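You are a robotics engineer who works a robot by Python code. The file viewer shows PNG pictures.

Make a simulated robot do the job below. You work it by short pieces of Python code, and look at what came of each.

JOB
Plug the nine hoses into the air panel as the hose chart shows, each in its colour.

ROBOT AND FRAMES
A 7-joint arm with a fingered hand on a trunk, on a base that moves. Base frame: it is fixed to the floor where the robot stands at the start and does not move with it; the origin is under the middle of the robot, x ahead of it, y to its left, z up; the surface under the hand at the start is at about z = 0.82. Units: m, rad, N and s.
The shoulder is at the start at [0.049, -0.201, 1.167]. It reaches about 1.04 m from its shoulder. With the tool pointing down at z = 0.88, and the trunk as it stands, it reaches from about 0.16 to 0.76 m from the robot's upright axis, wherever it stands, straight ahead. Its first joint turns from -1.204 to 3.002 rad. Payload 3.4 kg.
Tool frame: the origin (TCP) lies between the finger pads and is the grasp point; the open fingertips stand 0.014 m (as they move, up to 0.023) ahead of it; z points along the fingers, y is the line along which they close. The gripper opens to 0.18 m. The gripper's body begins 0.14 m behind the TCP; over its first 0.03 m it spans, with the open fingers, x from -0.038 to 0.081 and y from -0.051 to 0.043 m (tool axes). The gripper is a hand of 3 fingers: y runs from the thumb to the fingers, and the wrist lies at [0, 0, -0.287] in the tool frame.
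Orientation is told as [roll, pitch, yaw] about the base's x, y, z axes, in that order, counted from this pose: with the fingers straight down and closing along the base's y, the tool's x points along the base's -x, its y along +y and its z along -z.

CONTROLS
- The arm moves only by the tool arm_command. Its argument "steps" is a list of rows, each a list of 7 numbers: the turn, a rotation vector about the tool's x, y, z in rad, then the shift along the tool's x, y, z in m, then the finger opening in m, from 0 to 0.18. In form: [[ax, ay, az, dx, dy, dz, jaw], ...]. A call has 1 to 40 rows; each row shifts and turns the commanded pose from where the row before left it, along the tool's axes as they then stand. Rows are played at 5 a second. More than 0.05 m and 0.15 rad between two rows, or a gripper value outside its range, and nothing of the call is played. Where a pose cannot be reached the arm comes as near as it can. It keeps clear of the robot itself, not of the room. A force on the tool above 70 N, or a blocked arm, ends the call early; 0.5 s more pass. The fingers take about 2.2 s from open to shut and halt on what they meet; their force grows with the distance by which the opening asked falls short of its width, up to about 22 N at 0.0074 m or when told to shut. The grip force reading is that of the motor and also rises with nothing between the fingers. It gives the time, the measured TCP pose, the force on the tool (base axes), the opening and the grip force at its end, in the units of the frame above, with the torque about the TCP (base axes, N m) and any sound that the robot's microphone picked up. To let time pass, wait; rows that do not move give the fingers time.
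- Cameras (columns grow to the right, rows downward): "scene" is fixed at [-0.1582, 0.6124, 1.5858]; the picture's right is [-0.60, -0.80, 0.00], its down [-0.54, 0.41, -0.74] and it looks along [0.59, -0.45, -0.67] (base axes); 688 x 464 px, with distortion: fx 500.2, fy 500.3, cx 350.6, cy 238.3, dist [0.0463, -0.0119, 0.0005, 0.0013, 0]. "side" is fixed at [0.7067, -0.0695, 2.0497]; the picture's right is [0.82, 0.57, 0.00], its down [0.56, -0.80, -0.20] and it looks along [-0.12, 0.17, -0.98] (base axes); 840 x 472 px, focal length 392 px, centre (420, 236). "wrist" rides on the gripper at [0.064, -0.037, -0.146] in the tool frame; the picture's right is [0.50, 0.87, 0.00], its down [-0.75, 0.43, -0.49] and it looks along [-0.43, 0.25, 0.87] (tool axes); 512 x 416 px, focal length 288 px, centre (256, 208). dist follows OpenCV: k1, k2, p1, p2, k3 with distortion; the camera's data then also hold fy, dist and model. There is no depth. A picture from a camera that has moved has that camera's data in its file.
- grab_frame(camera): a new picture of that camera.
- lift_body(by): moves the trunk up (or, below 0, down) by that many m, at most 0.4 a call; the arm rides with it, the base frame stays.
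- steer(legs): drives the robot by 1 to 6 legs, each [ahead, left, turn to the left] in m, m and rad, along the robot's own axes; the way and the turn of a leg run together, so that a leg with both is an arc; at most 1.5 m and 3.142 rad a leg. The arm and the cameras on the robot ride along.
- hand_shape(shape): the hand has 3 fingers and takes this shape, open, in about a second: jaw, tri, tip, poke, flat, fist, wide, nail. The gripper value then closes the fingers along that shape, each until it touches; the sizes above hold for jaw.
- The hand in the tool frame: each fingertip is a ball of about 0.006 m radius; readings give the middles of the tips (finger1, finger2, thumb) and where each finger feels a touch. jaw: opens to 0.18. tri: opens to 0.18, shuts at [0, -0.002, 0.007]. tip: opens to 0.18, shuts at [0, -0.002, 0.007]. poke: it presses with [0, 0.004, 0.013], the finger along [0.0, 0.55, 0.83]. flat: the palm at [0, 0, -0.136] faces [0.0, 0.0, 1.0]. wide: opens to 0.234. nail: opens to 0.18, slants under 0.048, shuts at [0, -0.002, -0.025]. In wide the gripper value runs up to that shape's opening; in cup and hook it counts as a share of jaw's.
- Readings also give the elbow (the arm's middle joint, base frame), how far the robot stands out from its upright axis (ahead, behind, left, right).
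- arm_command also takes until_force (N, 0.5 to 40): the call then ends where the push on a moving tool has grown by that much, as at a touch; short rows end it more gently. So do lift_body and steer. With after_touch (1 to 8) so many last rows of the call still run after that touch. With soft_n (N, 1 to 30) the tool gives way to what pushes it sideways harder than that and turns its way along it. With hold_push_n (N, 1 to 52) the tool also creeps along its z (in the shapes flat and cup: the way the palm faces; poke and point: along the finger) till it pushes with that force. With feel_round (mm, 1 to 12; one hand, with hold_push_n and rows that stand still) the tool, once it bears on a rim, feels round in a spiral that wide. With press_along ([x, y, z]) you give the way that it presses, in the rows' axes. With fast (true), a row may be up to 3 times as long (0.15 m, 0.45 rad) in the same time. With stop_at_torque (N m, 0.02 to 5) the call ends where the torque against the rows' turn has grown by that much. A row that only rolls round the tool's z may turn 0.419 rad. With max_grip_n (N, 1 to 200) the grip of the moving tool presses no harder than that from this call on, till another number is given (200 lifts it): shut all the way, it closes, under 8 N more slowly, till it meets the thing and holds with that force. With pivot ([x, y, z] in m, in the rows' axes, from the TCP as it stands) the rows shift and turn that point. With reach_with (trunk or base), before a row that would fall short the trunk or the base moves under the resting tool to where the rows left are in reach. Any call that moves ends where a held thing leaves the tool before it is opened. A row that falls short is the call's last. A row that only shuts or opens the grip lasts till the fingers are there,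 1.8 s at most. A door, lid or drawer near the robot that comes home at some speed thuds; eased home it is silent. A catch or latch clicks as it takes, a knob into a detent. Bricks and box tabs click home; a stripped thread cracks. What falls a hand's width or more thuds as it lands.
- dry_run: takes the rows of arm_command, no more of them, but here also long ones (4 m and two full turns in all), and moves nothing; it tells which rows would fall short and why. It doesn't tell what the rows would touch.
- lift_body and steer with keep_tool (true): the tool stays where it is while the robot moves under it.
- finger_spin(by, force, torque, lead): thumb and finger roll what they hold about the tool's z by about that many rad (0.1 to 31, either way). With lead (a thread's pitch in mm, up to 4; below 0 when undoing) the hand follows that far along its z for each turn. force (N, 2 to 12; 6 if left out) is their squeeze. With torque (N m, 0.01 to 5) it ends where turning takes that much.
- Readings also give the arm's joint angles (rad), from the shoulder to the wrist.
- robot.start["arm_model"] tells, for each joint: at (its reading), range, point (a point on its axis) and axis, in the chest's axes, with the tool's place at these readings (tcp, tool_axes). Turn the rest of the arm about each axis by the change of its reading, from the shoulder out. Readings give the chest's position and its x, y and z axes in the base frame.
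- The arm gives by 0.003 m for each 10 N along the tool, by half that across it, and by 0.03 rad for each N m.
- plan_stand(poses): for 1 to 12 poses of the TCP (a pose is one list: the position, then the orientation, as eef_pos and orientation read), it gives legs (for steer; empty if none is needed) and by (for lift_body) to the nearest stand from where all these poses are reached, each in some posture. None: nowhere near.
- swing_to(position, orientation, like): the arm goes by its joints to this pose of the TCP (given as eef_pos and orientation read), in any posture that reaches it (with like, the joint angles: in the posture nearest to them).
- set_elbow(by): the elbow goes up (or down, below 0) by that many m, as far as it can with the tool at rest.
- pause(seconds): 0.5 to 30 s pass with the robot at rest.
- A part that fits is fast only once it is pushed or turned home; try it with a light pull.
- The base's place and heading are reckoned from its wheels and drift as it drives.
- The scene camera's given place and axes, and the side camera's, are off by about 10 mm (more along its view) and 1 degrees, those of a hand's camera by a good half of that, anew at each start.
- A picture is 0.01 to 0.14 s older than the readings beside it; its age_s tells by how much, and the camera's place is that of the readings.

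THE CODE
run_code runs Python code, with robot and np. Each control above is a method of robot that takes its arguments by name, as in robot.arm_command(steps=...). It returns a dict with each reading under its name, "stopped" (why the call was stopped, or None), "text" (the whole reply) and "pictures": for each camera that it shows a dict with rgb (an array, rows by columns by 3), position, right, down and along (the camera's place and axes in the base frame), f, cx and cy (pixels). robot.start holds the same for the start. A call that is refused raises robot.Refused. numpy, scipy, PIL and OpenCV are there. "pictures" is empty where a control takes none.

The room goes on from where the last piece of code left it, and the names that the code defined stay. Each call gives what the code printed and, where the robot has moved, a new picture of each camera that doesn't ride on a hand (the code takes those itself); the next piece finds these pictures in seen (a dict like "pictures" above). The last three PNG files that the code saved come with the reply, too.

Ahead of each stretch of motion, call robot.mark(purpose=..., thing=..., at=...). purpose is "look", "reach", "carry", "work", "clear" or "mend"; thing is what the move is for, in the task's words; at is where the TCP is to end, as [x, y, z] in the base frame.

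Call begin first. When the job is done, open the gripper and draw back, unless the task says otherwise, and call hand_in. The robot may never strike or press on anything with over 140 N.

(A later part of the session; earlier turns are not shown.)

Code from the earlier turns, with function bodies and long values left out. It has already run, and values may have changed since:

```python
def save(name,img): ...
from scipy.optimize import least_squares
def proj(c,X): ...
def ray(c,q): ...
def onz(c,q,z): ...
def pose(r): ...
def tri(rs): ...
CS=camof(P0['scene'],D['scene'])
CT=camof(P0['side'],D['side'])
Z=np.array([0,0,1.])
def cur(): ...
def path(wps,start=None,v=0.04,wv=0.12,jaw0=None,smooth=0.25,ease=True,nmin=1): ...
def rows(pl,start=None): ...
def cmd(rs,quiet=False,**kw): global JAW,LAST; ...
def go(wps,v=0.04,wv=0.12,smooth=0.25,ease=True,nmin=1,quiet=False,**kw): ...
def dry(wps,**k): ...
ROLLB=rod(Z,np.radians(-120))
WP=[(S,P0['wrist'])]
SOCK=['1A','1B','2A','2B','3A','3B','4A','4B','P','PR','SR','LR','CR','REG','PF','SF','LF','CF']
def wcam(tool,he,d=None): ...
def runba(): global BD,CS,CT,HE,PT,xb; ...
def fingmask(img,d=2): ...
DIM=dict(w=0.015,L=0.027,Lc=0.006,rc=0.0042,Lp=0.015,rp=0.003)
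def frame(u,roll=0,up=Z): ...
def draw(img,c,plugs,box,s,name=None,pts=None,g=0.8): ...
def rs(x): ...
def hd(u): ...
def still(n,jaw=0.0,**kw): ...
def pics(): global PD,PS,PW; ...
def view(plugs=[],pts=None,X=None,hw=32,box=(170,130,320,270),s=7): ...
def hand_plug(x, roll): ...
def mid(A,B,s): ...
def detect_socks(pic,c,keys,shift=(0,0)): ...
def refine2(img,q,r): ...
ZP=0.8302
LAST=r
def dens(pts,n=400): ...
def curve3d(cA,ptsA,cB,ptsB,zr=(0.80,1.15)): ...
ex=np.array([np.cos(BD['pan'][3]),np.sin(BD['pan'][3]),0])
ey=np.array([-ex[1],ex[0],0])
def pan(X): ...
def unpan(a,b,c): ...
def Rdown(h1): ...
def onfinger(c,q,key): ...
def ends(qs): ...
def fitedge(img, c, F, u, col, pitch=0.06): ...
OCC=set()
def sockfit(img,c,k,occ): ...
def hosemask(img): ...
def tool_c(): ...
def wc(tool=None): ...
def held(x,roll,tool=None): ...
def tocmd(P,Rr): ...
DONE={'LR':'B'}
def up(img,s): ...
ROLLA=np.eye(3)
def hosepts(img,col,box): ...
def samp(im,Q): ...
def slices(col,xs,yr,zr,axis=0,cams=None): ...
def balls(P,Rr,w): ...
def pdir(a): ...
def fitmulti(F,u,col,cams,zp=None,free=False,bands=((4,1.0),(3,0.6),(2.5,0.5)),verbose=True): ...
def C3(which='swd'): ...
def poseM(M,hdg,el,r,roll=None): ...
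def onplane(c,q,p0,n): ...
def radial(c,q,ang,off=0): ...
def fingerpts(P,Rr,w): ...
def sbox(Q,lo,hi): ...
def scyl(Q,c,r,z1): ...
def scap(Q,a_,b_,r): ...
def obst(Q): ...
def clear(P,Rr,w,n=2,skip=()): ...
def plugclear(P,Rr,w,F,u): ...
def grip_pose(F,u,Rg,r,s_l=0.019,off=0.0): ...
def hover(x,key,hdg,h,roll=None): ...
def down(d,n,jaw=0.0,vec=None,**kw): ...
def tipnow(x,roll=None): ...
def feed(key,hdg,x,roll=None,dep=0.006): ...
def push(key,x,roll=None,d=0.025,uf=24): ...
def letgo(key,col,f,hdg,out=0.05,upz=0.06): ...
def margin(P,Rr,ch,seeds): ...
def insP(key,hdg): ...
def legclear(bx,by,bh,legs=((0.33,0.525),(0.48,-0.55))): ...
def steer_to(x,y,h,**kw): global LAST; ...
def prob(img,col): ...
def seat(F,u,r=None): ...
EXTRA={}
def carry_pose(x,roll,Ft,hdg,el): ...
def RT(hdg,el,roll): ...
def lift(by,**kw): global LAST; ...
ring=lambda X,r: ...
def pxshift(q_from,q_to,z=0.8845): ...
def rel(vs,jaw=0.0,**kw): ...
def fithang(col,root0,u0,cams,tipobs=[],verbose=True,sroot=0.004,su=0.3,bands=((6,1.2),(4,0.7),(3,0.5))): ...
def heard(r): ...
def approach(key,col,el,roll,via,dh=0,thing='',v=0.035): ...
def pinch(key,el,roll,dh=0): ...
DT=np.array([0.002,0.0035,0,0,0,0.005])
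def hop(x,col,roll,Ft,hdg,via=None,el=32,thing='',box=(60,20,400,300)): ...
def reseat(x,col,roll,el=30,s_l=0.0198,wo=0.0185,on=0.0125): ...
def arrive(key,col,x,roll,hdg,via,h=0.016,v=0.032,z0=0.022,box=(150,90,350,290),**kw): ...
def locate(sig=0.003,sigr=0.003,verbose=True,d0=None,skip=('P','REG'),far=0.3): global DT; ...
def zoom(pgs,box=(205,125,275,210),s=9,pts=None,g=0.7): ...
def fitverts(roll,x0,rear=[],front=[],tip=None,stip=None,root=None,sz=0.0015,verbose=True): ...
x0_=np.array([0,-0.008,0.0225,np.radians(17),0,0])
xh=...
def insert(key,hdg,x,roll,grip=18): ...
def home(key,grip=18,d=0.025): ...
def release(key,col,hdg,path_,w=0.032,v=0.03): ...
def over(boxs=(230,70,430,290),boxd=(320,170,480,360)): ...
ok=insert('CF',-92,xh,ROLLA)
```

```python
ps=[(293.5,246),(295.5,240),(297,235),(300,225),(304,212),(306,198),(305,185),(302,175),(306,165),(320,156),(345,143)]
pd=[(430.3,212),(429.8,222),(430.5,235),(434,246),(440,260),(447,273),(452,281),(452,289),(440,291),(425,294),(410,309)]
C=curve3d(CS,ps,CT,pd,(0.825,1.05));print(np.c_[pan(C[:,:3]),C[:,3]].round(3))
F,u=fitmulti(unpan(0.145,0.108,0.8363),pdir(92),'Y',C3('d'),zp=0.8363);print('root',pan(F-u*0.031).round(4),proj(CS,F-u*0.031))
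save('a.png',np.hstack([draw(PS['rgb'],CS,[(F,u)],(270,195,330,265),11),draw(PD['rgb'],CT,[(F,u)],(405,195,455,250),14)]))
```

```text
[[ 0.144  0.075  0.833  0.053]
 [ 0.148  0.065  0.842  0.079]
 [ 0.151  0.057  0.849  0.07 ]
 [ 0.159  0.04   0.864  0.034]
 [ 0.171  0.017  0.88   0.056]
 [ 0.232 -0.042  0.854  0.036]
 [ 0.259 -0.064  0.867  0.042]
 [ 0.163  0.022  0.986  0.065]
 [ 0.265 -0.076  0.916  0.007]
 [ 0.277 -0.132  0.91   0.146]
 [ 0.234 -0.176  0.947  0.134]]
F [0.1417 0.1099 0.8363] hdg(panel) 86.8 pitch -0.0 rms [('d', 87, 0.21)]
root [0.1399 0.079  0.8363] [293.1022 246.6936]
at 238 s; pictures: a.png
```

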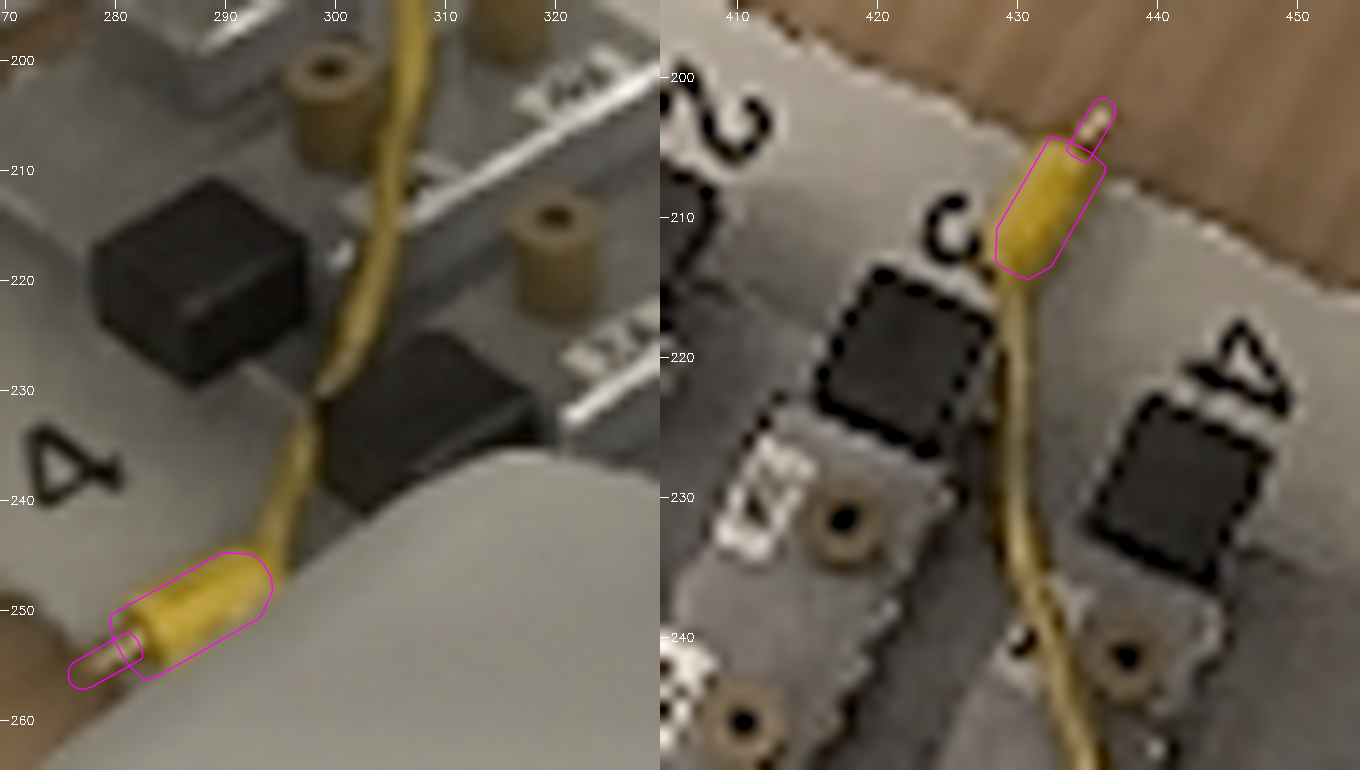

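```python
Rc=RT(122,68,ROLLB);Xc=unpan(0.172,0.016,0.876)
robot.mark(purpose='reach',thing='second end of the yellow hose for 3B',at=[float(x) for x in Xc])
w=[(unpan(0.21,-0.1,1.05),RT(130,82,ROLLB),0.028),(unpan(0.175,0.012,0.975),Rc,0.024),(tocmd(Xc-Rc[:,2]*0.007+Z*0.035,Rc)[0],Rc,0.022)]
r=dry(w,v=0.035);assert 'every row' in r['text']
go(w,v=0.035,quiet=True)
pics();locate()
draw(PW['rgb'],wc(),[(F,u)],(60,40,400,380),3,'a.png',list(C[:5,:3]))
save('b.png',np.hstack([draw(PS['rgb'],CS,[(F,u)],(270,165,340,265),7),draw(PD['rgb'],CT,[(F,u)],(395,190,475,290),7)]))
```

```text
14 every row is in reach
fingertips at the last pose, as now bent (base frame): [[0.574, 0.179, 0.918], [0.609, 0.167, 0.906], [0.58, 0.143, 0.906]]
DT [ 1.3  4.3 -0.4  0.   0.   5.6] {'3A': 0.1, '3B': 0.1, '4A': 0.1}
at 241 s; pictures: scene, side, a.png, b.png
```

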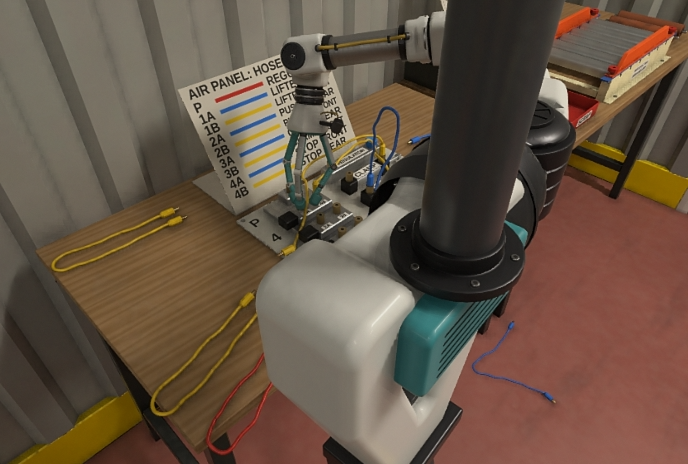

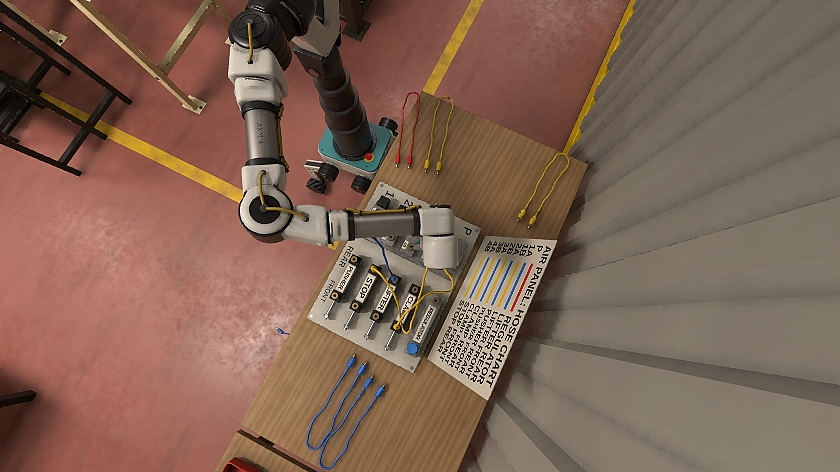

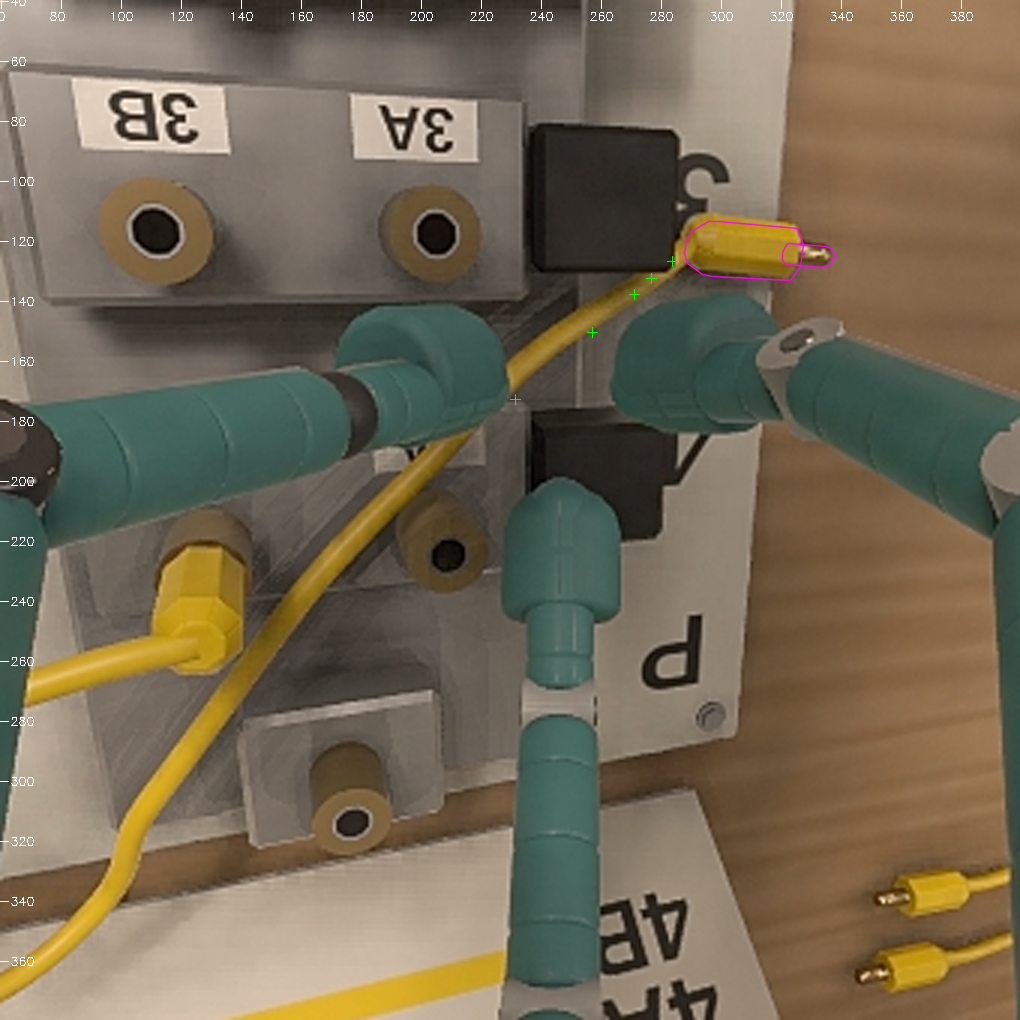

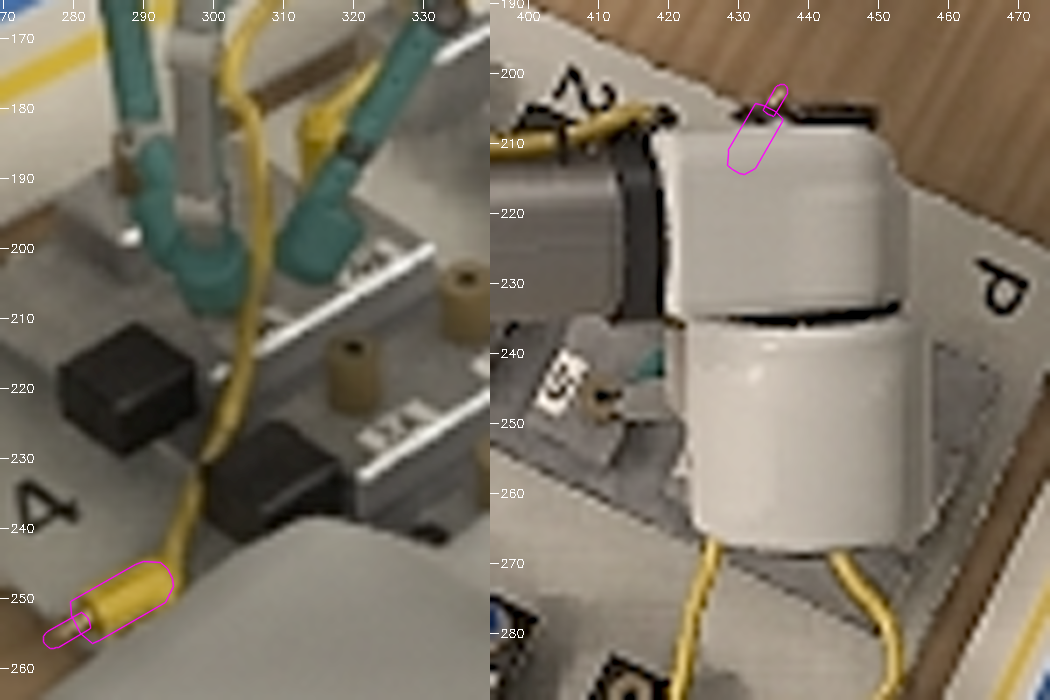

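```python
def curve3(cA,ptsA,others,zr=(0.825,1.0)):
    Bs=[(c,dens(p)) for c,p in others];out=[]
    for q in ptsA:
        zs=np.arange(zr[0],zr[1],0.0005);d_=ray(cA,q);X=cA['t']+np.outer((zs-cA['t'][2])/d_[2],d_)
        d=np.sqrt(sum(np.linalg.norm(proj(c,X)[:,None]-B[None],axis=2).min(1)**2 for c,B in Bs));i=d.argmin();out.append(np.r_[X[i],d[i]])
    return np.array(out)
pw=[(289,120),(277,131),(262,141),(247,150),(233,164),(213,185),(195,203),(177,219),(160,239),(140,267),(120,294),(105,318)]
C=curve3(wc(),pw,[(CS,ps),(CT,pd)]);print(np.c_[pan(C[:,:3]),C[:,3]].round(4))
def cage_search(C,idx,els=(55,62,69,76),dhs=(-15,0,15),roll=ROLLB,w=0.016):
    out=[]
    for i in idx:
        t=C[max(i-1,0),:3]-C[min(i+1,len(C)-1),:3];t/=np.linalg.norm(t)
        for el in els:
            for dh in dhs:
                hh=hd(t)-hd(ex)+dh;Rr=RT(hh,el,roll);P=C[i,:3]-Rr[:,2]*0.007;al_=np.degrees(np.arccos(t@Rr[:,2]))
                if al_<37: out.append((clear(P,Rr,w,1)[0],i,el,round(hh),round(al_)))
    return sorted(out,reverse=True)
for o in cage_search(C,range(3,9))[:12]: print(o)
```

```text
[[ 0.1383  0.0773  0.8375  1.3977]
 [ 0.1471  0.0669  0.8375  0.2888]
 [ 0.1542  0.0513  0.8445  1.0525]
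 [ 0.1611  0.0394  0.843   1.9974]
 [ 0.1689  0.0236  0.859   1.5172]
 [ 0.1809  0.0063  0.87    0.8262]
 [ 0.1932 -0.0065  0.869   0.8312]
 [ 0.2073 -0.0187  0.859   0.7527]
 [ 0.2197 -0.0317  0.863   0.2681]
 [ 0.2367 -0.0466  0.8685  0.4583]
 [ 0.2562 -0.0618  0.8675  0.1411]
 [ 0.2741 -0.0738  0.867   0.3564]]
((-9.4, 'valve3', 'f2', 3), 4, 69, 136, 35)
((-9.4, 'valve3', 'f2', 3), 4, 69, 106, 35)
((-9.5, 'valve3', 'f2', 2), 4, 69, 121, 34)
((-11.4, 'valve3', 'f2', 3), 4, 62, 136, 29)
((-11.4, 'valve3', 'f2', 3), 4, 62, 121, 27)
((-11.4, 'valve3', 'f2', 3), 4, 62, 106, 29)
((-12.3, 'valve3', 'f2', 3), 4, 55, 106, 23)
((-13.4, 'valve3', 'f2', 3), 4, 55, 136, 23)
((-13.4, 'valve3', 'f2', 3), 4, 55, 121, 20)
((-20.5, 'valve3', 'f2', 7), 3, 55, 118, 30)
((-20.6, 'valve3', 'f2', 6), 3, 55, 133, 32)
((-20.9, 'valve2', 'th', 6), 3, 55, 103, 32)
at 241 s; pictures: none, as the robot has not moved
```

```python
Lo,Po=WP[-2];co=wcam(pose(Lo),HE,np.array([0.004,0.004,0,0,0,0.0056]))
draw(Po['rgb'],co,[(F,u)],(256,130,512,416),3,'a.png',list(C[:,:3])+[PT[k] for k in SOCK])
def width(img,col,q,t):
    n=np.array([-t[1],t[0]])/np.linalg.norm(t);s=np.arange(-12,12.01,0.25);ws=[];cs=[]
    g=img.astype(np.float32);sig={'Y':g[...,1]-g[...,2],'B':g[...,2]-g[...,0],'R':g[...,0]-g[...,1]}[col]
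    for k in (-2,-1,0,1,2):
        Q=np.array(q)+np.outer(s,n)+k*np.array(t)/np.linalg.norm(t);v=samp(prob(img,col),Q[None])[0];ws.append((v>0.5).sum()*0.25);cs.append((s*(v>0.5)).sum()/max((v>0.5).sum(),1))
    return np.mean(ws),np.mean(cs)
c=wc();print('cam',pan(c['t']).round(3))
for i in range(2,len(pw)-1):
    w_,c_=width(PW['rgb'],'Y',pw[i],np.subtract(pw[i+1],pw[i-1]));dep=(C[i,:3]-c['t'])@c['R'][:,2];print(pw[i],round(w_,2),round(c_,1),'diam if at C',round(w_*dep/288.4*1000,2))
```

```text
cam [ 0.132 -0.031  1.063]
(262, 141) 6.2 0.0 diam if at C 4.91
(247, 150) 8.15 -0.1 diam if at C 6.44
(233, 164) 7.0 1.1 diam if at C 5.13
(213, 185) 2.2 -1.2 diam if at C 1.52
(195, 203) 8.65 0.5 diam if at C 6.01
(177, 219) 8.6 -1.2 diam if at C 6.26
(160, 239) 8.7 0.7 diam if at C 6.22
(140, 267) 9.9 3.4 diam if at C 6.93
(120, 294) 8.0 0.6 diam if at C 5.66
at 241 s; pictures: a.png
```

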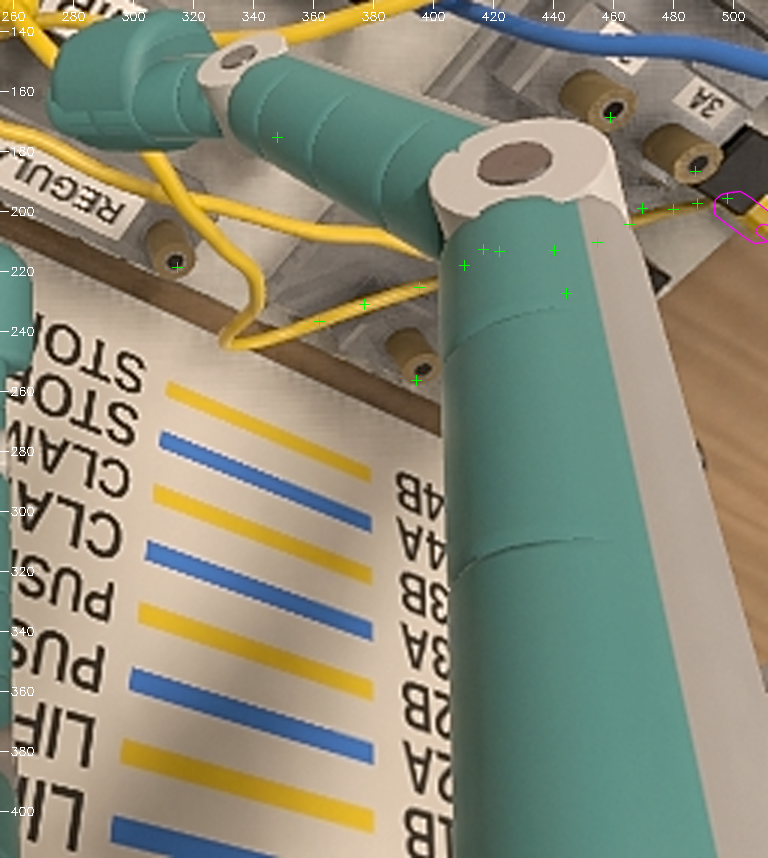

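```python
F,u=fitmulti(F,u,'Y',C3('w'),zp=0.8363)
hh=hd(-u)-hd(ex)
P1,R1=tocmd(*poseM(F-u*0.007+Z*0.006,hh,46,0.020,ROLLA))
robot.mark(purpose='reach',thing='second plug of the yellow hose for 3B (to draw it clear of the valves)',at=[float(x) for x in P1])
w=[(unpan(0.155,0.075,0.925),mid(cur()[1],R1,0.6),0.026),(P1+Z*0.025,R1,0.028),(P1,R1,0.028)]
r=dry(w,v=0.03);assert 'every row' in r['text'];print(min(clear(p_,R_,j,1)[0] for p_,R_,j in path(w,v=0.03)))
go(w,v=0.03,quiet=True)
pics();F,u=fitmulti(F,u,'Y',C3('w'),zp=0.8363)
view([(F,u)],X=F,hw=30,box=(170,90,330,250),s=4)
```

```text
F [0.1405 0.109  0.8363] hdg(panel) 86.3 pitch 0.0 rms [('w', 693, 0.2)]
13 every row is in reach
fingertips at the last pose, as now bent (base frame): [[0.532, 0.241, 0.842], [0.562, 0.243, 0.842], [0.548, 0.222, 0.86]]
(7.7, 'plate', 'f1', 0)
F [0.1405 0.1084 0.8363] hdg(panel) 84.8 pitch -0.0 rms [('w', 863, 0.29)]
at 244 s; pictures: scene, side, a.png, b.png
```

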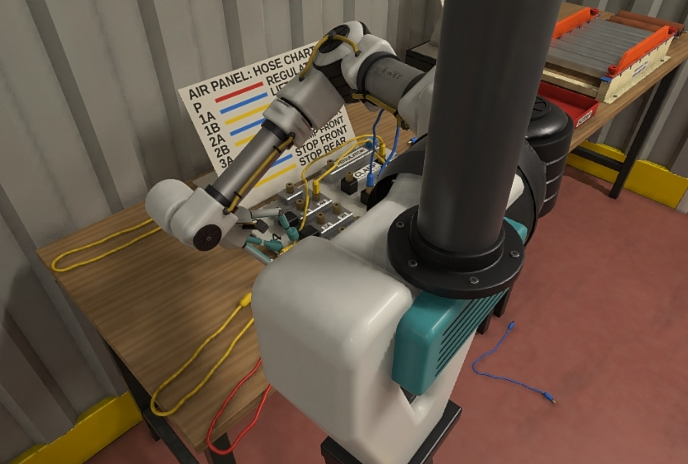

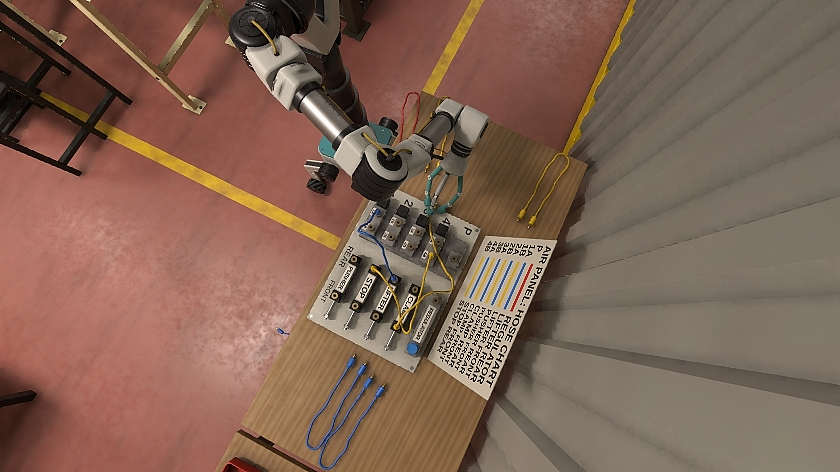

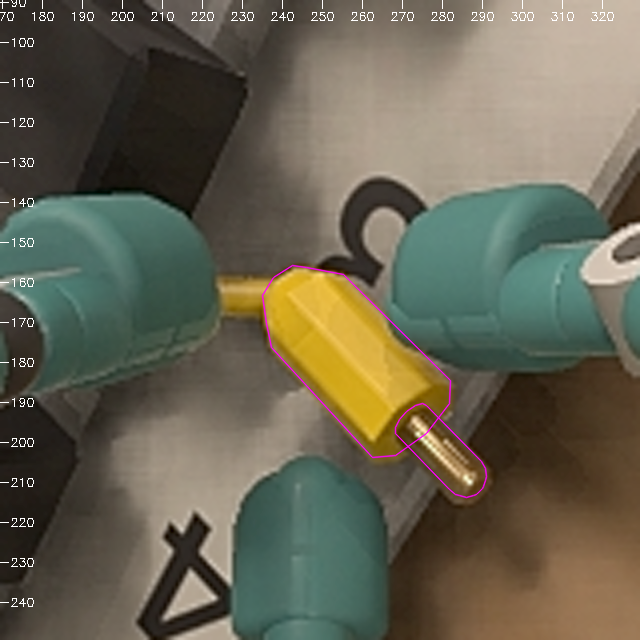

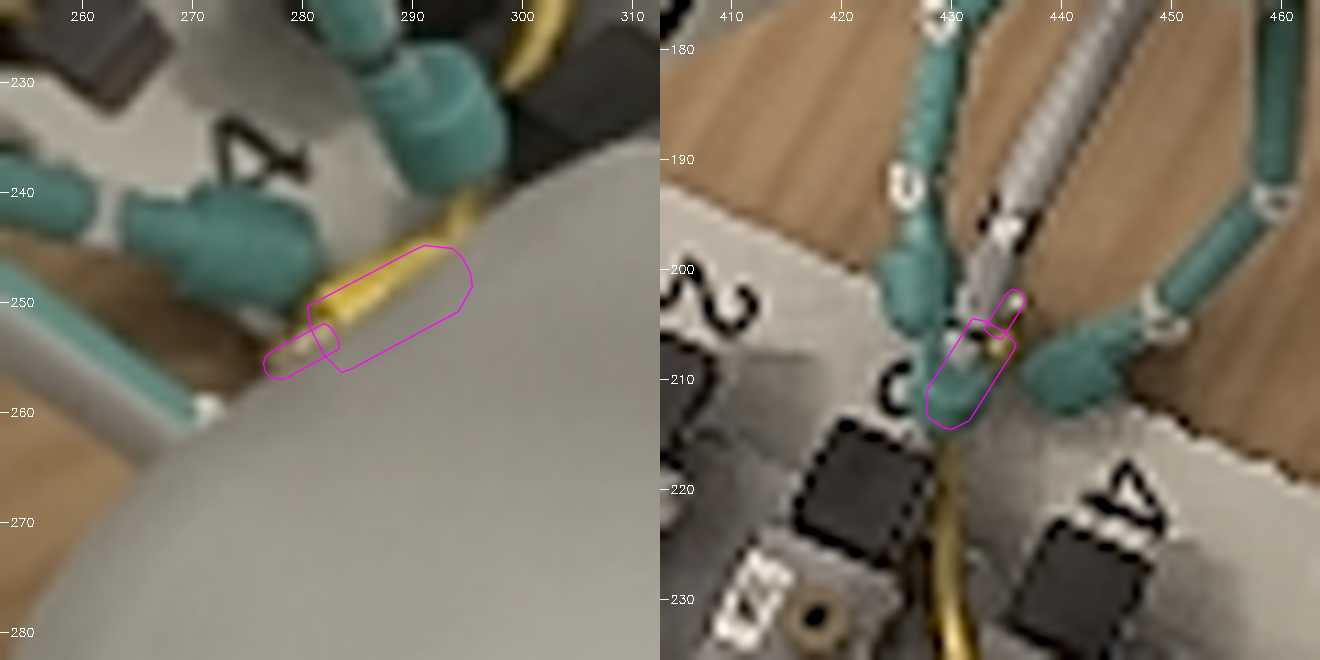

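```python
hh=hd(-u)-hd(ex);M=F-u*0.0075
P1,R1=tocmd(*poseM(M+Z*(0.0075+0.829-M[2]),hh,46,0.019,ROLLA));P2,R2=tocmd(*poseM(M+Z*(0.003+0.829-M[2]),hh,46,0.0158,ROLLA))
r=go([(P1,R1,0.026),(P2,R2,0.0212)],v=0.005,ease=False,smooth=0,max_grip_n=5,quiet=True);print(r['contact_force'])
r=still(2,0.012,quiet=True);print(r['gripper_width'],r['grasp_force'],[l for l in r['text'].split('\n') if 'touch' in l])
a0,A0=cur()
Pt,Rt=tocmd(*poseM(unpan(0.09,0.121,ZP+0.0005)+pdir(112)*0.0235,-68,46,0.013,ROLLA))
robot.mark(purpose='carry',thing='second plug of the yellow hose for 3B (clear of the valves)',at=[float(x) for x in Pt])
w=[(a0+Z*0.02+ey*0.012,A0,0.012),(a0+Z*0.05+ey*0.025-ex*0.008,A0,0.012),(Pt+Z*0.045,Rt,0.012),(Pt,Rt,0.012)]
r=go(w,v=0.025,quiet=True);print(r['gripper_width'],r['grasp_force'],r['contact_force'])
pics();draw(PW['rgb'],wc(),[],(60,20,400,300),3,'a.png')
```

```text
[-0.6, 1.3, 4.3]
0.016 5.2 ['touch: [[0.0082, 0.0048, 0.0067], [-0.0071, 0.0052, 0.0071], [0.0002, -0.0079, 0.009]]']
0.0145 5.3 [-0.2, 0.5, 0.6]
at 250 s; pictures: scene, side, a.png
```

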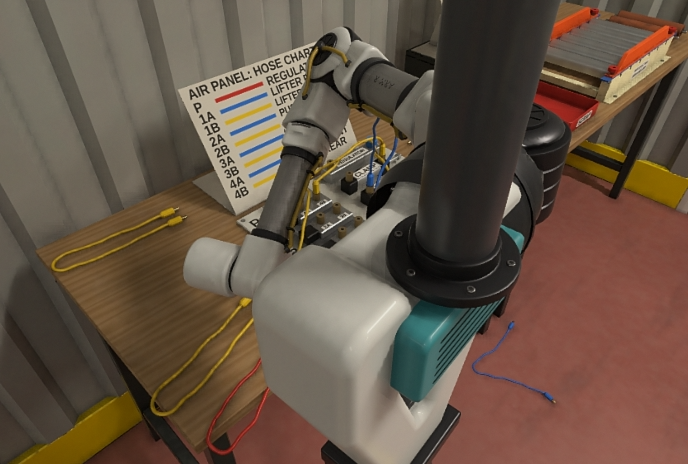

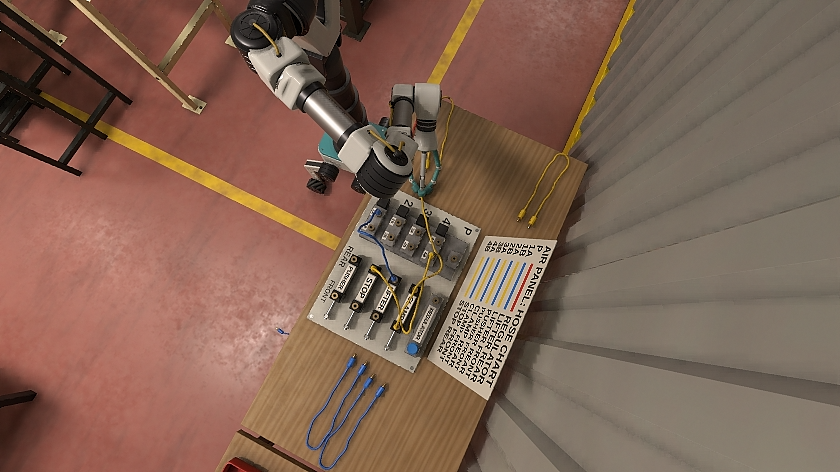

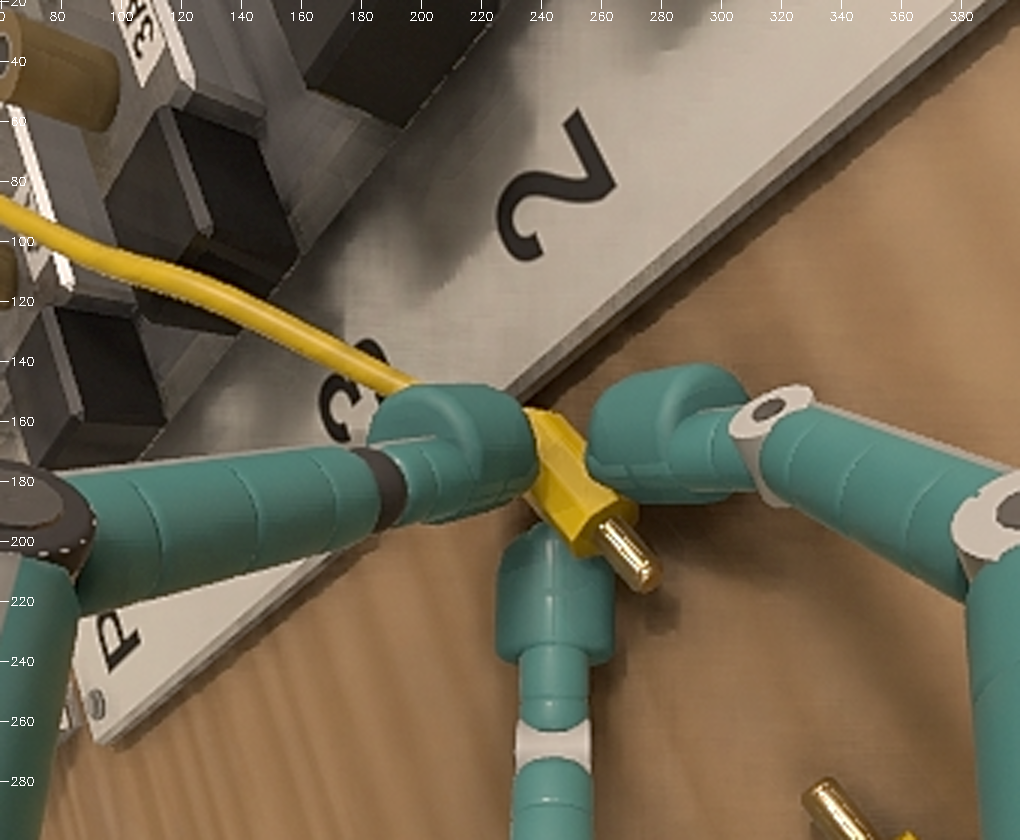

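```python
root=unpan(0.09,0.121,0.8302);hv=unpan(0.145,0.055,0.872)-root;hv/=np.linalg.norm(hv)
Rc=RT(128,58,ROLLB);Pc=root+hv*0.02-Rc[:,2]*0.007
print(clear(Pc,Rc,0.016,3))
robot.mark(purpose='reach',thing='second end of the yellow hose for 3B',at=[float(x) for x in Pc])
still(1,0.027,quiet=True)
a0,A0=cur();Pc_,Rc_=tocmd(Pc,Rc)
w=[(a0+Z*0.025,A0,0.027),((a0+Pc_)/2+Z*0.045,mid(A0,Rc_,0.5),0.024),(Pc_+Z*0.022+pdir(128)*0.004,Rc_,0.022)]
r=dry(w,v=0.03);assert 'every row' in r['text'];print(min(clear(p_,R_,j,1)[0] for p_,R_,j in path(w,v=0.03)[1:]))
go(w,v=0.03,quiet=True)
pics();locate()
F,u=fitmulti(root+pdir(112)*0.031,pdir(112),'Y',C3('w'),bands=((8,1.6),(5,1.0),(3,0.6)));print('root',pan(F-u*0.031).round(4))
view([(F,u)],pts=[root+hv*s for s in (0,0.02,0.04,0.06,0.08)],X=root,hw=35,box=(130,80,350,300),s=4)
```

```text
[(0.2, 'plate', 'f2', 0), (3.0, 'valve1', 'th', 8), (6.7, 'table', 'f2', 0)]
16 every row is in reach
fingertips at the last pose, as now bent (base frame): [[0.491, 0.256, 0.872], [0.521, 0.251, 0.856], [0.498, 0.227, 0.857]]
(-0.9, 'valve1', 'th', 6)
no sockets
F [0.0796 0.1438 0.8302] hdg(panel) 123.3 pitch -0.0 rms [('w', 732, 0.25)]
root [0.0966 0.1179 0.8302]
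at 255 s; pictures: scene, side, a.png, b.png
```

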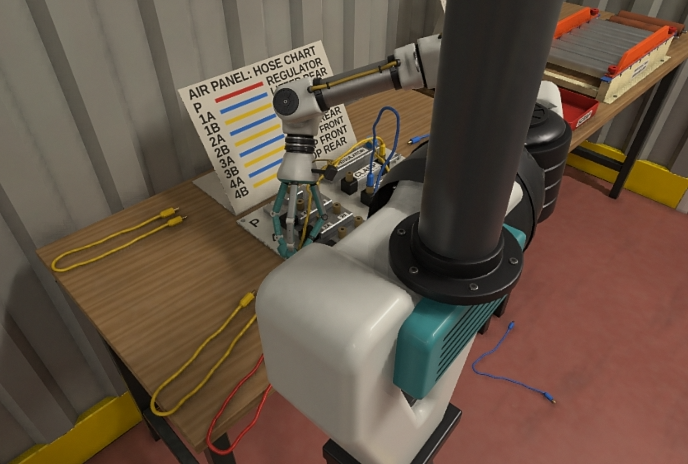

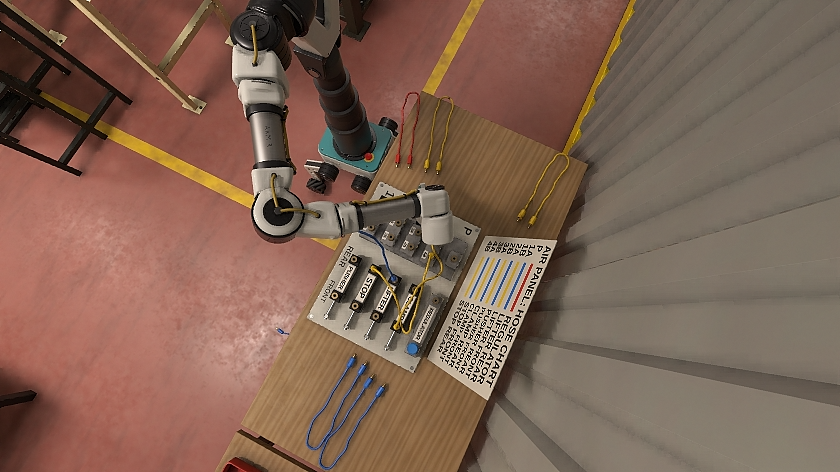

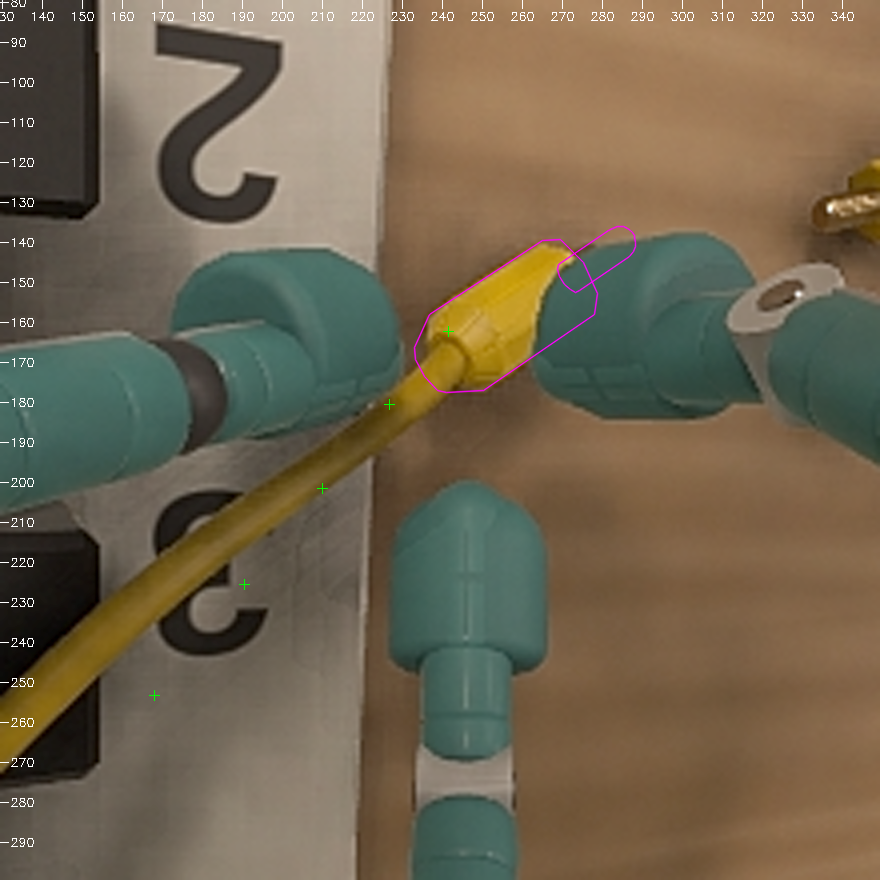

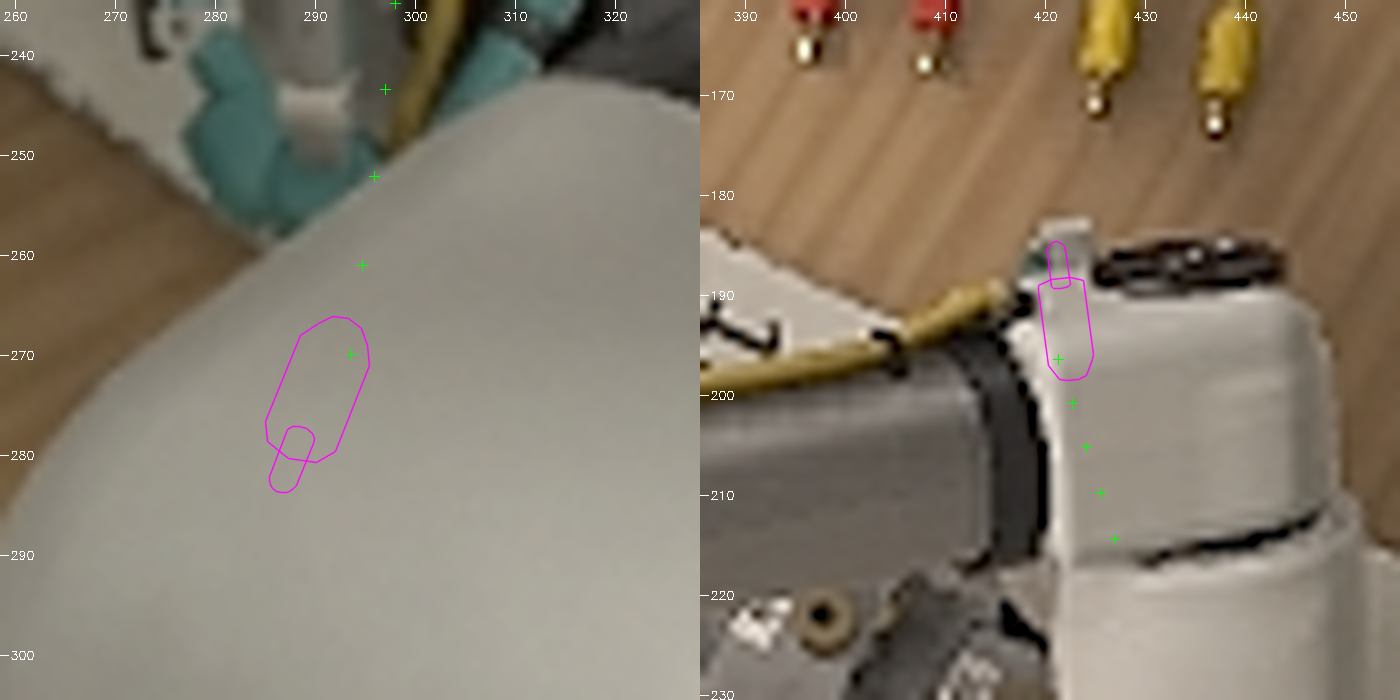

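```python
root=onz(wc(),(242,168),0.8298);top=onz(wc(),(153,240),0.8695)
print(pan(root).round(4),pan(top).round(4),[pan(onz(wc(),q,0.867)).round(4) for q in [(154,130),(154,213),(154,272)]],pan(onz(wc(),(222,200),0.829)).round(4))
hv=top-root;hv/=np.linalg.norm(hv);print('slope',np.degrees(np.arcsin(hv[2])),'hdg',hd(-hv)-hd(ex))
for q in [(230,178),(210,196),(190,210),(170,226)]:
    d_=ray(wc(),q);X,e=tri([(wc()['t'],d_),(root,hv)]);print(q,pan(X).round(4),np.round(e,4))
Cc=np.array([root+hv*s for s in np.arange(0,0.045,0.004)])
for o in cage_search(Cc,range(3,9),els=(54,58,62,66),dhs=(-12,0,12),w=0.012)[:10]: print(o)
```

```text
[0.0938 0.1217 0.8298] [0.1268 0.0578 0.8695] [array([0.0757, 0.0588, 0.867 ]), array([0.1142, 0.0586, 0.867 ]), array([0.1443, 0.0585, 0.867 ])] [0.1157 0.1084 0.829 ]
slope 28.88517067687297 hdg 117.39999999999999
(230, 178) [0.0999 0.11   0.8371] [0.0001 0.0001]
(210, 196) [0.1092 0.0928 0.8481] [0.0005 0.0005]
(190, 210) [0.1158 0.0791 0.8562] [0. 0.]
(170, 226) [0.1221 0.0669 0.8638] [0. 0.]
((7.4, 'plate', 'f2', 0), 8, 62, 129, 34)
((7.1, 'plate', 'f2', 0), 8, 58, 129, 30)
((5.5, 'plate', 'f2', 0), 7, 62, 129, 34)
((5.1, 'valve2', 'th', 11), 8, 54, 129, 27)
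((5.1, 'plate', 'f2', 0), 7, 58, 129, 30)
((4.8, 'plate', 'f2', 0), 7, 54, 129, 27)
((3.6, 'plate', 'f2', 0), 6, 62, 129, 34)
((3.2, 'plate', 'f2', 0), 6, 58, 129, 30)
((2.9, 'plate', 'f2', 0), 6, 54, 129, 27)
((1.6, 'plate', 'f2', 0), 5, 62, 129, 34)
at 255 s; pictures: none, as the robot has not moved
```

```python
pics(); print(pan(root),hv,hd(hv)-hd(ex),np.degrees(np.arcsin(hv[2])), EXTRA)
print(pan(tool_c()[0]))
draw(PW['rgb'],wc(),[],(100,60,400,340),3,'w.png',[root+hv*s for s in (0,0.01,0.02,0.03,0.04)])
over()
```

```text
[0.0938 0.1217 0.8298] [ 0.5119 -0.7103  0.4831] -62.6 28.88517067687297 {}
[0.1012 0.106  0.8675]
at 255 s; pictures: w.png, a.png
```

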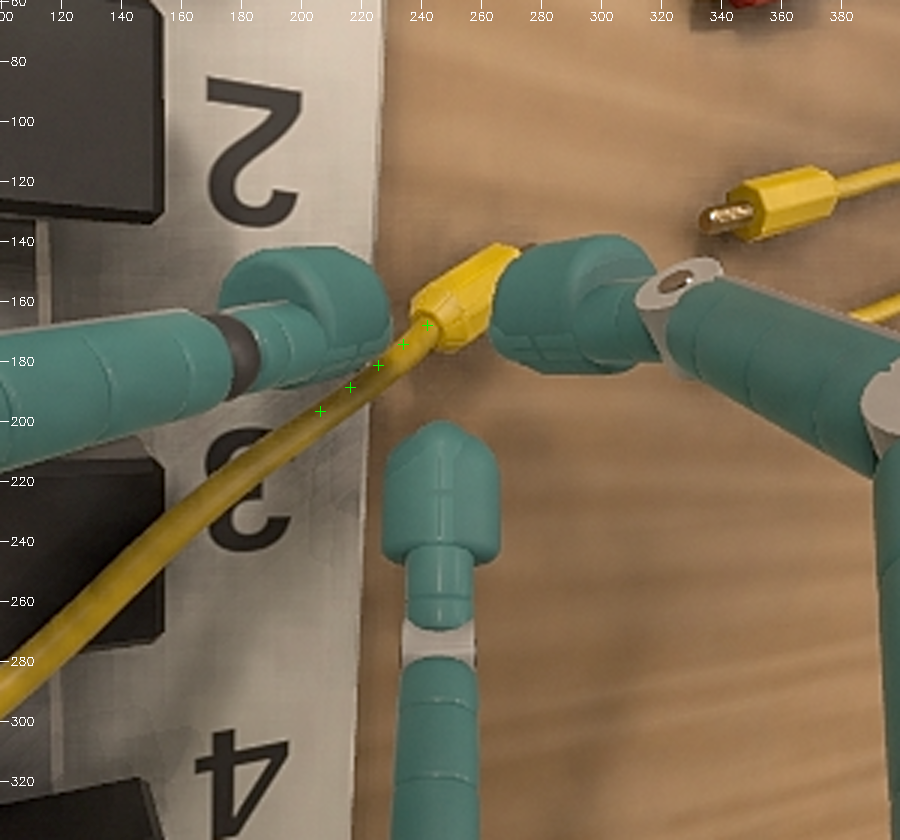

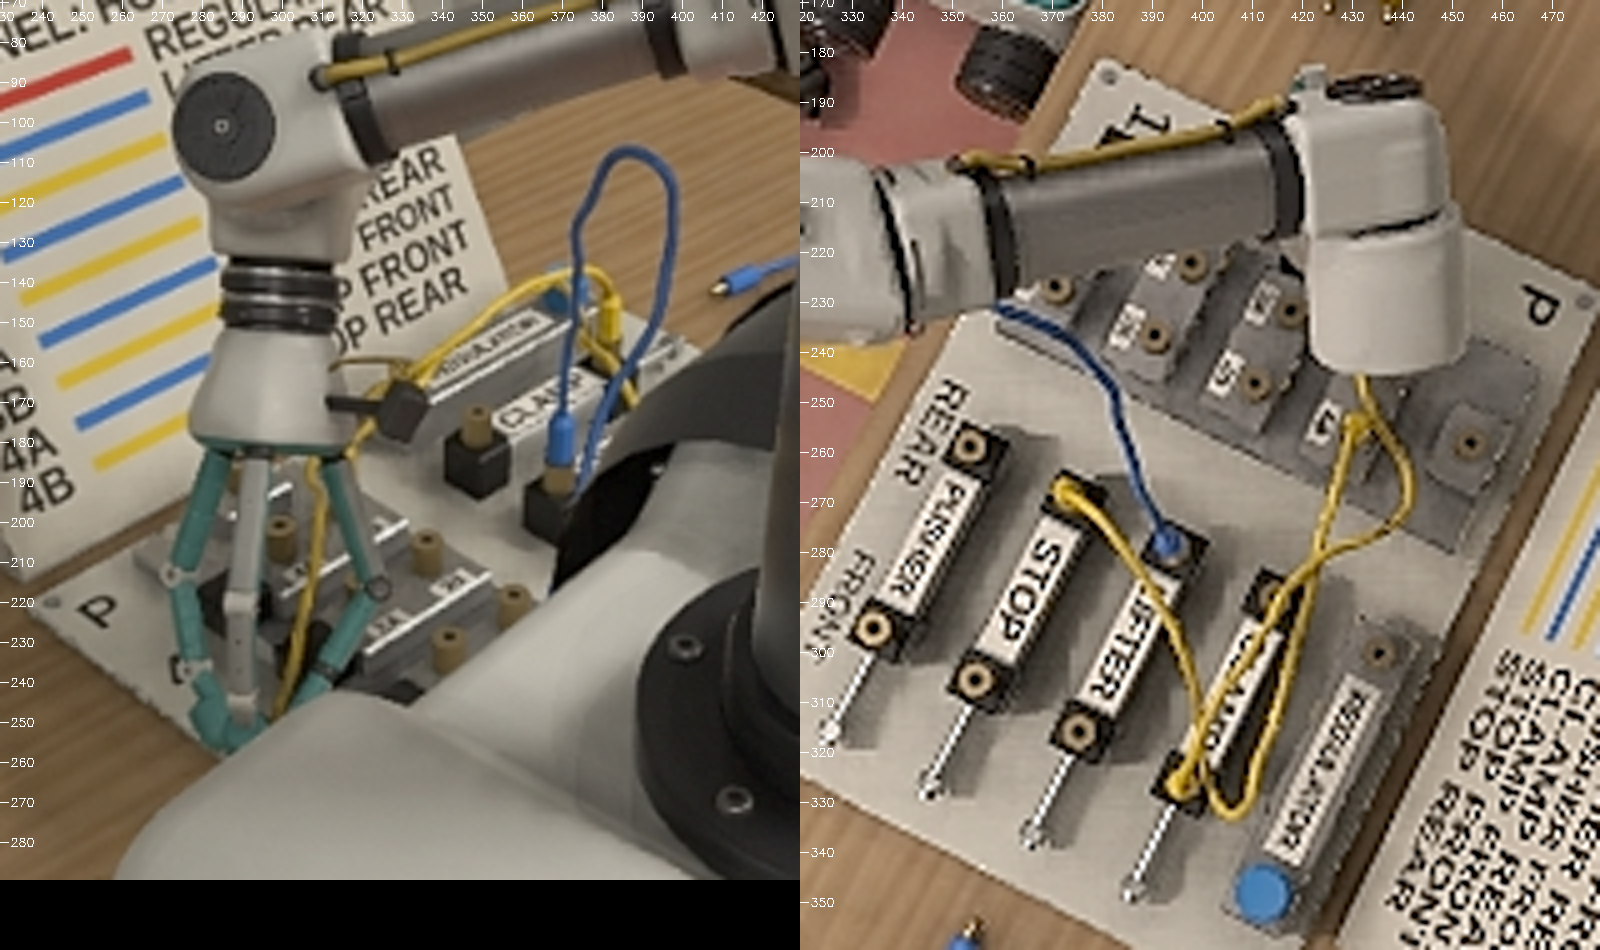

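```python
res=[]
for s in (0.019,0.021,0.023,0.025):
  for hh in (117,122,128):
    for el in (56,60,64):
      for w in (0.012,0.016):
        Rc=RT(hh,el,ROLLB);Pc=root+hv*s-Rc[:,2]*0.007
        al=np.degrees(np.arccos(-hv@Rc[:,2]))
        b=balls(Pc,Rc,w); d=np.linalg.norm(np.cross(b-root,hv),axis=1)-0.009
        res.append((clear(Pc,Rc,w,1)[0],s,hh,el,w,round(al),(d*1000).round(1).tolist(),((b-root)@hv*1000).round(1).tolist()))
for r_ in res:
    if r_[1] in(0.021,0.023) and r_[2]!=117: print(r_)
```

```text
((0.0, 'valve1', 'th', 8), 0.021, 122, 56, 0.012, 27, [1.7, 2.8, 2.5], [15.6, 23.0, 24.5])
((-1.0, 'valve1', 'th', 8), 0.021, 122, 56, 0.016, 27, [3.5, 4.8, 4.4], [14.7, 23.3, 25.0])
((-0.6, 'valve1', 'th', 8), 0.021, 122, 60, 0.012, 31, [1.3, 2.8, 2.4], [14.8, 23.4, 24.8])
((-1.6, 'valve1', 'th', 8), 0.021, 122, 60, 0.016, 31, [3.0, 4.7, 4.3], [13.8, 23.7, 25.5])
((-1.3, 'valve1', 'th', 8), 0.021, 122, 64, 0.012, 35, [0.8, 2.7, 2.3], [14.1, 23.7, 25.2])
((-2.3, 'valve1', 'th', 8), 0.021, 122, 64, 0.016, 35, [2.5, 4.6, 4.1], [13.0, 24.2, 25.9])
((1.6, 'plate', 'f2', 0), 0.021, 128, 56, 0.012, 28, [1.8, 3.0, 2.2], [15.7, 22.0, 25.3])
((1.0, 'plate', 'f2', 0), 0.021, 128, 56, 0.016, 28, [3.5, 5.0, 4.1], [14.8, 22.1, 26.1])
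((1.9, 'plate', 'f2', 0), 0.021, 128, 60, 0.012, 32, [1.4, 2.9, 2.0], [15.0, 22.3, 25.7])
((1.4, 'plate', 'f2', 0), 0.021, 128, 60, 0.016, 32, [3.1, 4.9, 3.9], [13.9, 22.6, 26.5])
((2.3, 'plate', 'f2', 0), 0.021, 128, 64, 0.012, 36, [0.9, 2.9, 1.9], [14.3, 22.7, 26.0])
((1.9, 'plate', 'f2', 0), 0.021, 128, 64, 0.016, 36, [2.6, 4.9, 3.7], [13.1, 23.0, 26.9])
((0.8, 'valve1', 'th', 8), 0.023, 122, 56, 0.012, 27, [1.7, 2.8, 2.5], [17.6, 25.0, 26.5])
((-0.2, 'valve1', 'th', 8), 0.023, 122, 56, 0.016, 27, [3.5, 4.8, 4.4], [16.7, 25.3, 27.0])
((0.2, 'valve1', 'th', 8), 0.023, 122, 60, 0.012, 31, [1.3, 2.8, 2.4], [16.8, 25.4, 26.8])
((-0.8, 'valve1', 'th', 8), 0.023, 122, 60, 0.016, 31, [3.0, 4.7, 4.3], [15.8, 25.7, 27.5])
((-0.5, 'valve1', 'th', 8), 0.023, 122, 64, 0.012, 35, [0.8, 2.7, 2.3], [16.1, 25.7, 27.2])
((-1.5, 'valve1', 'th', 8), 0.023, 122, 64, 0.016, 35, [2.5, 4.6, 4.1], [15.0, 26.2, 27.9])
((2.6, 'plate', 'f2', 0), 0.023, 128, 56, 0.012, 28, [1.8, 3.0, 2.2], [17.7, 24.0, 27.3])
((2.0, 'plate', 'f2', 0), 0.023, 128, 56, 0.016, 28, [3.5, 5.0, 4.1], [16.8, 24.1, 28.1])
((2.9, 'plate', 'f2', 0), 0.023, 128, 60, 0.012, 32, [1.4, 2.9, 2.0], [17.0, 24.3, 27.7])
((2.4, 'plate', 'f2', 0), 0.023, 128, 60, 0.016, 32, [3.1, 4.9, 3.9], [15.9, 24.6, 28.5])
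((3.3, 'plate', 'f2', 0), 0.023, 128, 64, 0.012, 36, [0.9, 2.9, 1.9], [16.3, 24.7, 28.0])
((2.8, 'plate', 'f2', 0), 0.023, 128, 64, 0.016, 36, [2.6, 4.9, 3.7], [15.1, 25.0, 28.9])
at 255 s; pictures: none, as the robot has not moved
```

```python
Rc=RT(128,58,ROLLB);Pc=root+hv*0.0225-Rc[:,2]*0.007
P1,R1=tocmd(Pc,Rc)
robot.mark(purpose='reach',thing='yellow hose just behind its loose plug',at=[float(v) for v in P1])
print(pan(Pc),pan(tool_c()[0]))
r=go([(P1+Z*0.008,R1,0.017),(P1,R1,0.015)],v=0.008,quiet=True,max_grip_n=8);print(r['contact_force'],r['gripper_width'])
r=still(3,0.0,max_grip_n=8,quiet=True);print(r['gripper_width'],r['grasp_force'],r['contact_force'],r['fingertips'],[l for l in r['text'].split('\n') if 'touch' in l])
pics();draw(PW['rgb'],wc(),[],(150,90,350,270),4,'w.png',[root+hv*s for s in (0,0.01,0.02,0.03,0.04)])
```

```text
[0.1051 0.1012 0.8466] [0.1012 0.106  0.8675]
[0.2, -0.4, 1.0] 0.0155
0.0 8.5 [-0.4, -0.4, 0.2] [[0.0083, 0.0054, 0.0087], [-0.0063, 0.0033, 0.0082], [0.0008, -0.0077, 0.0078]] []
at 259 s; pictures: scene, side, w.png
```

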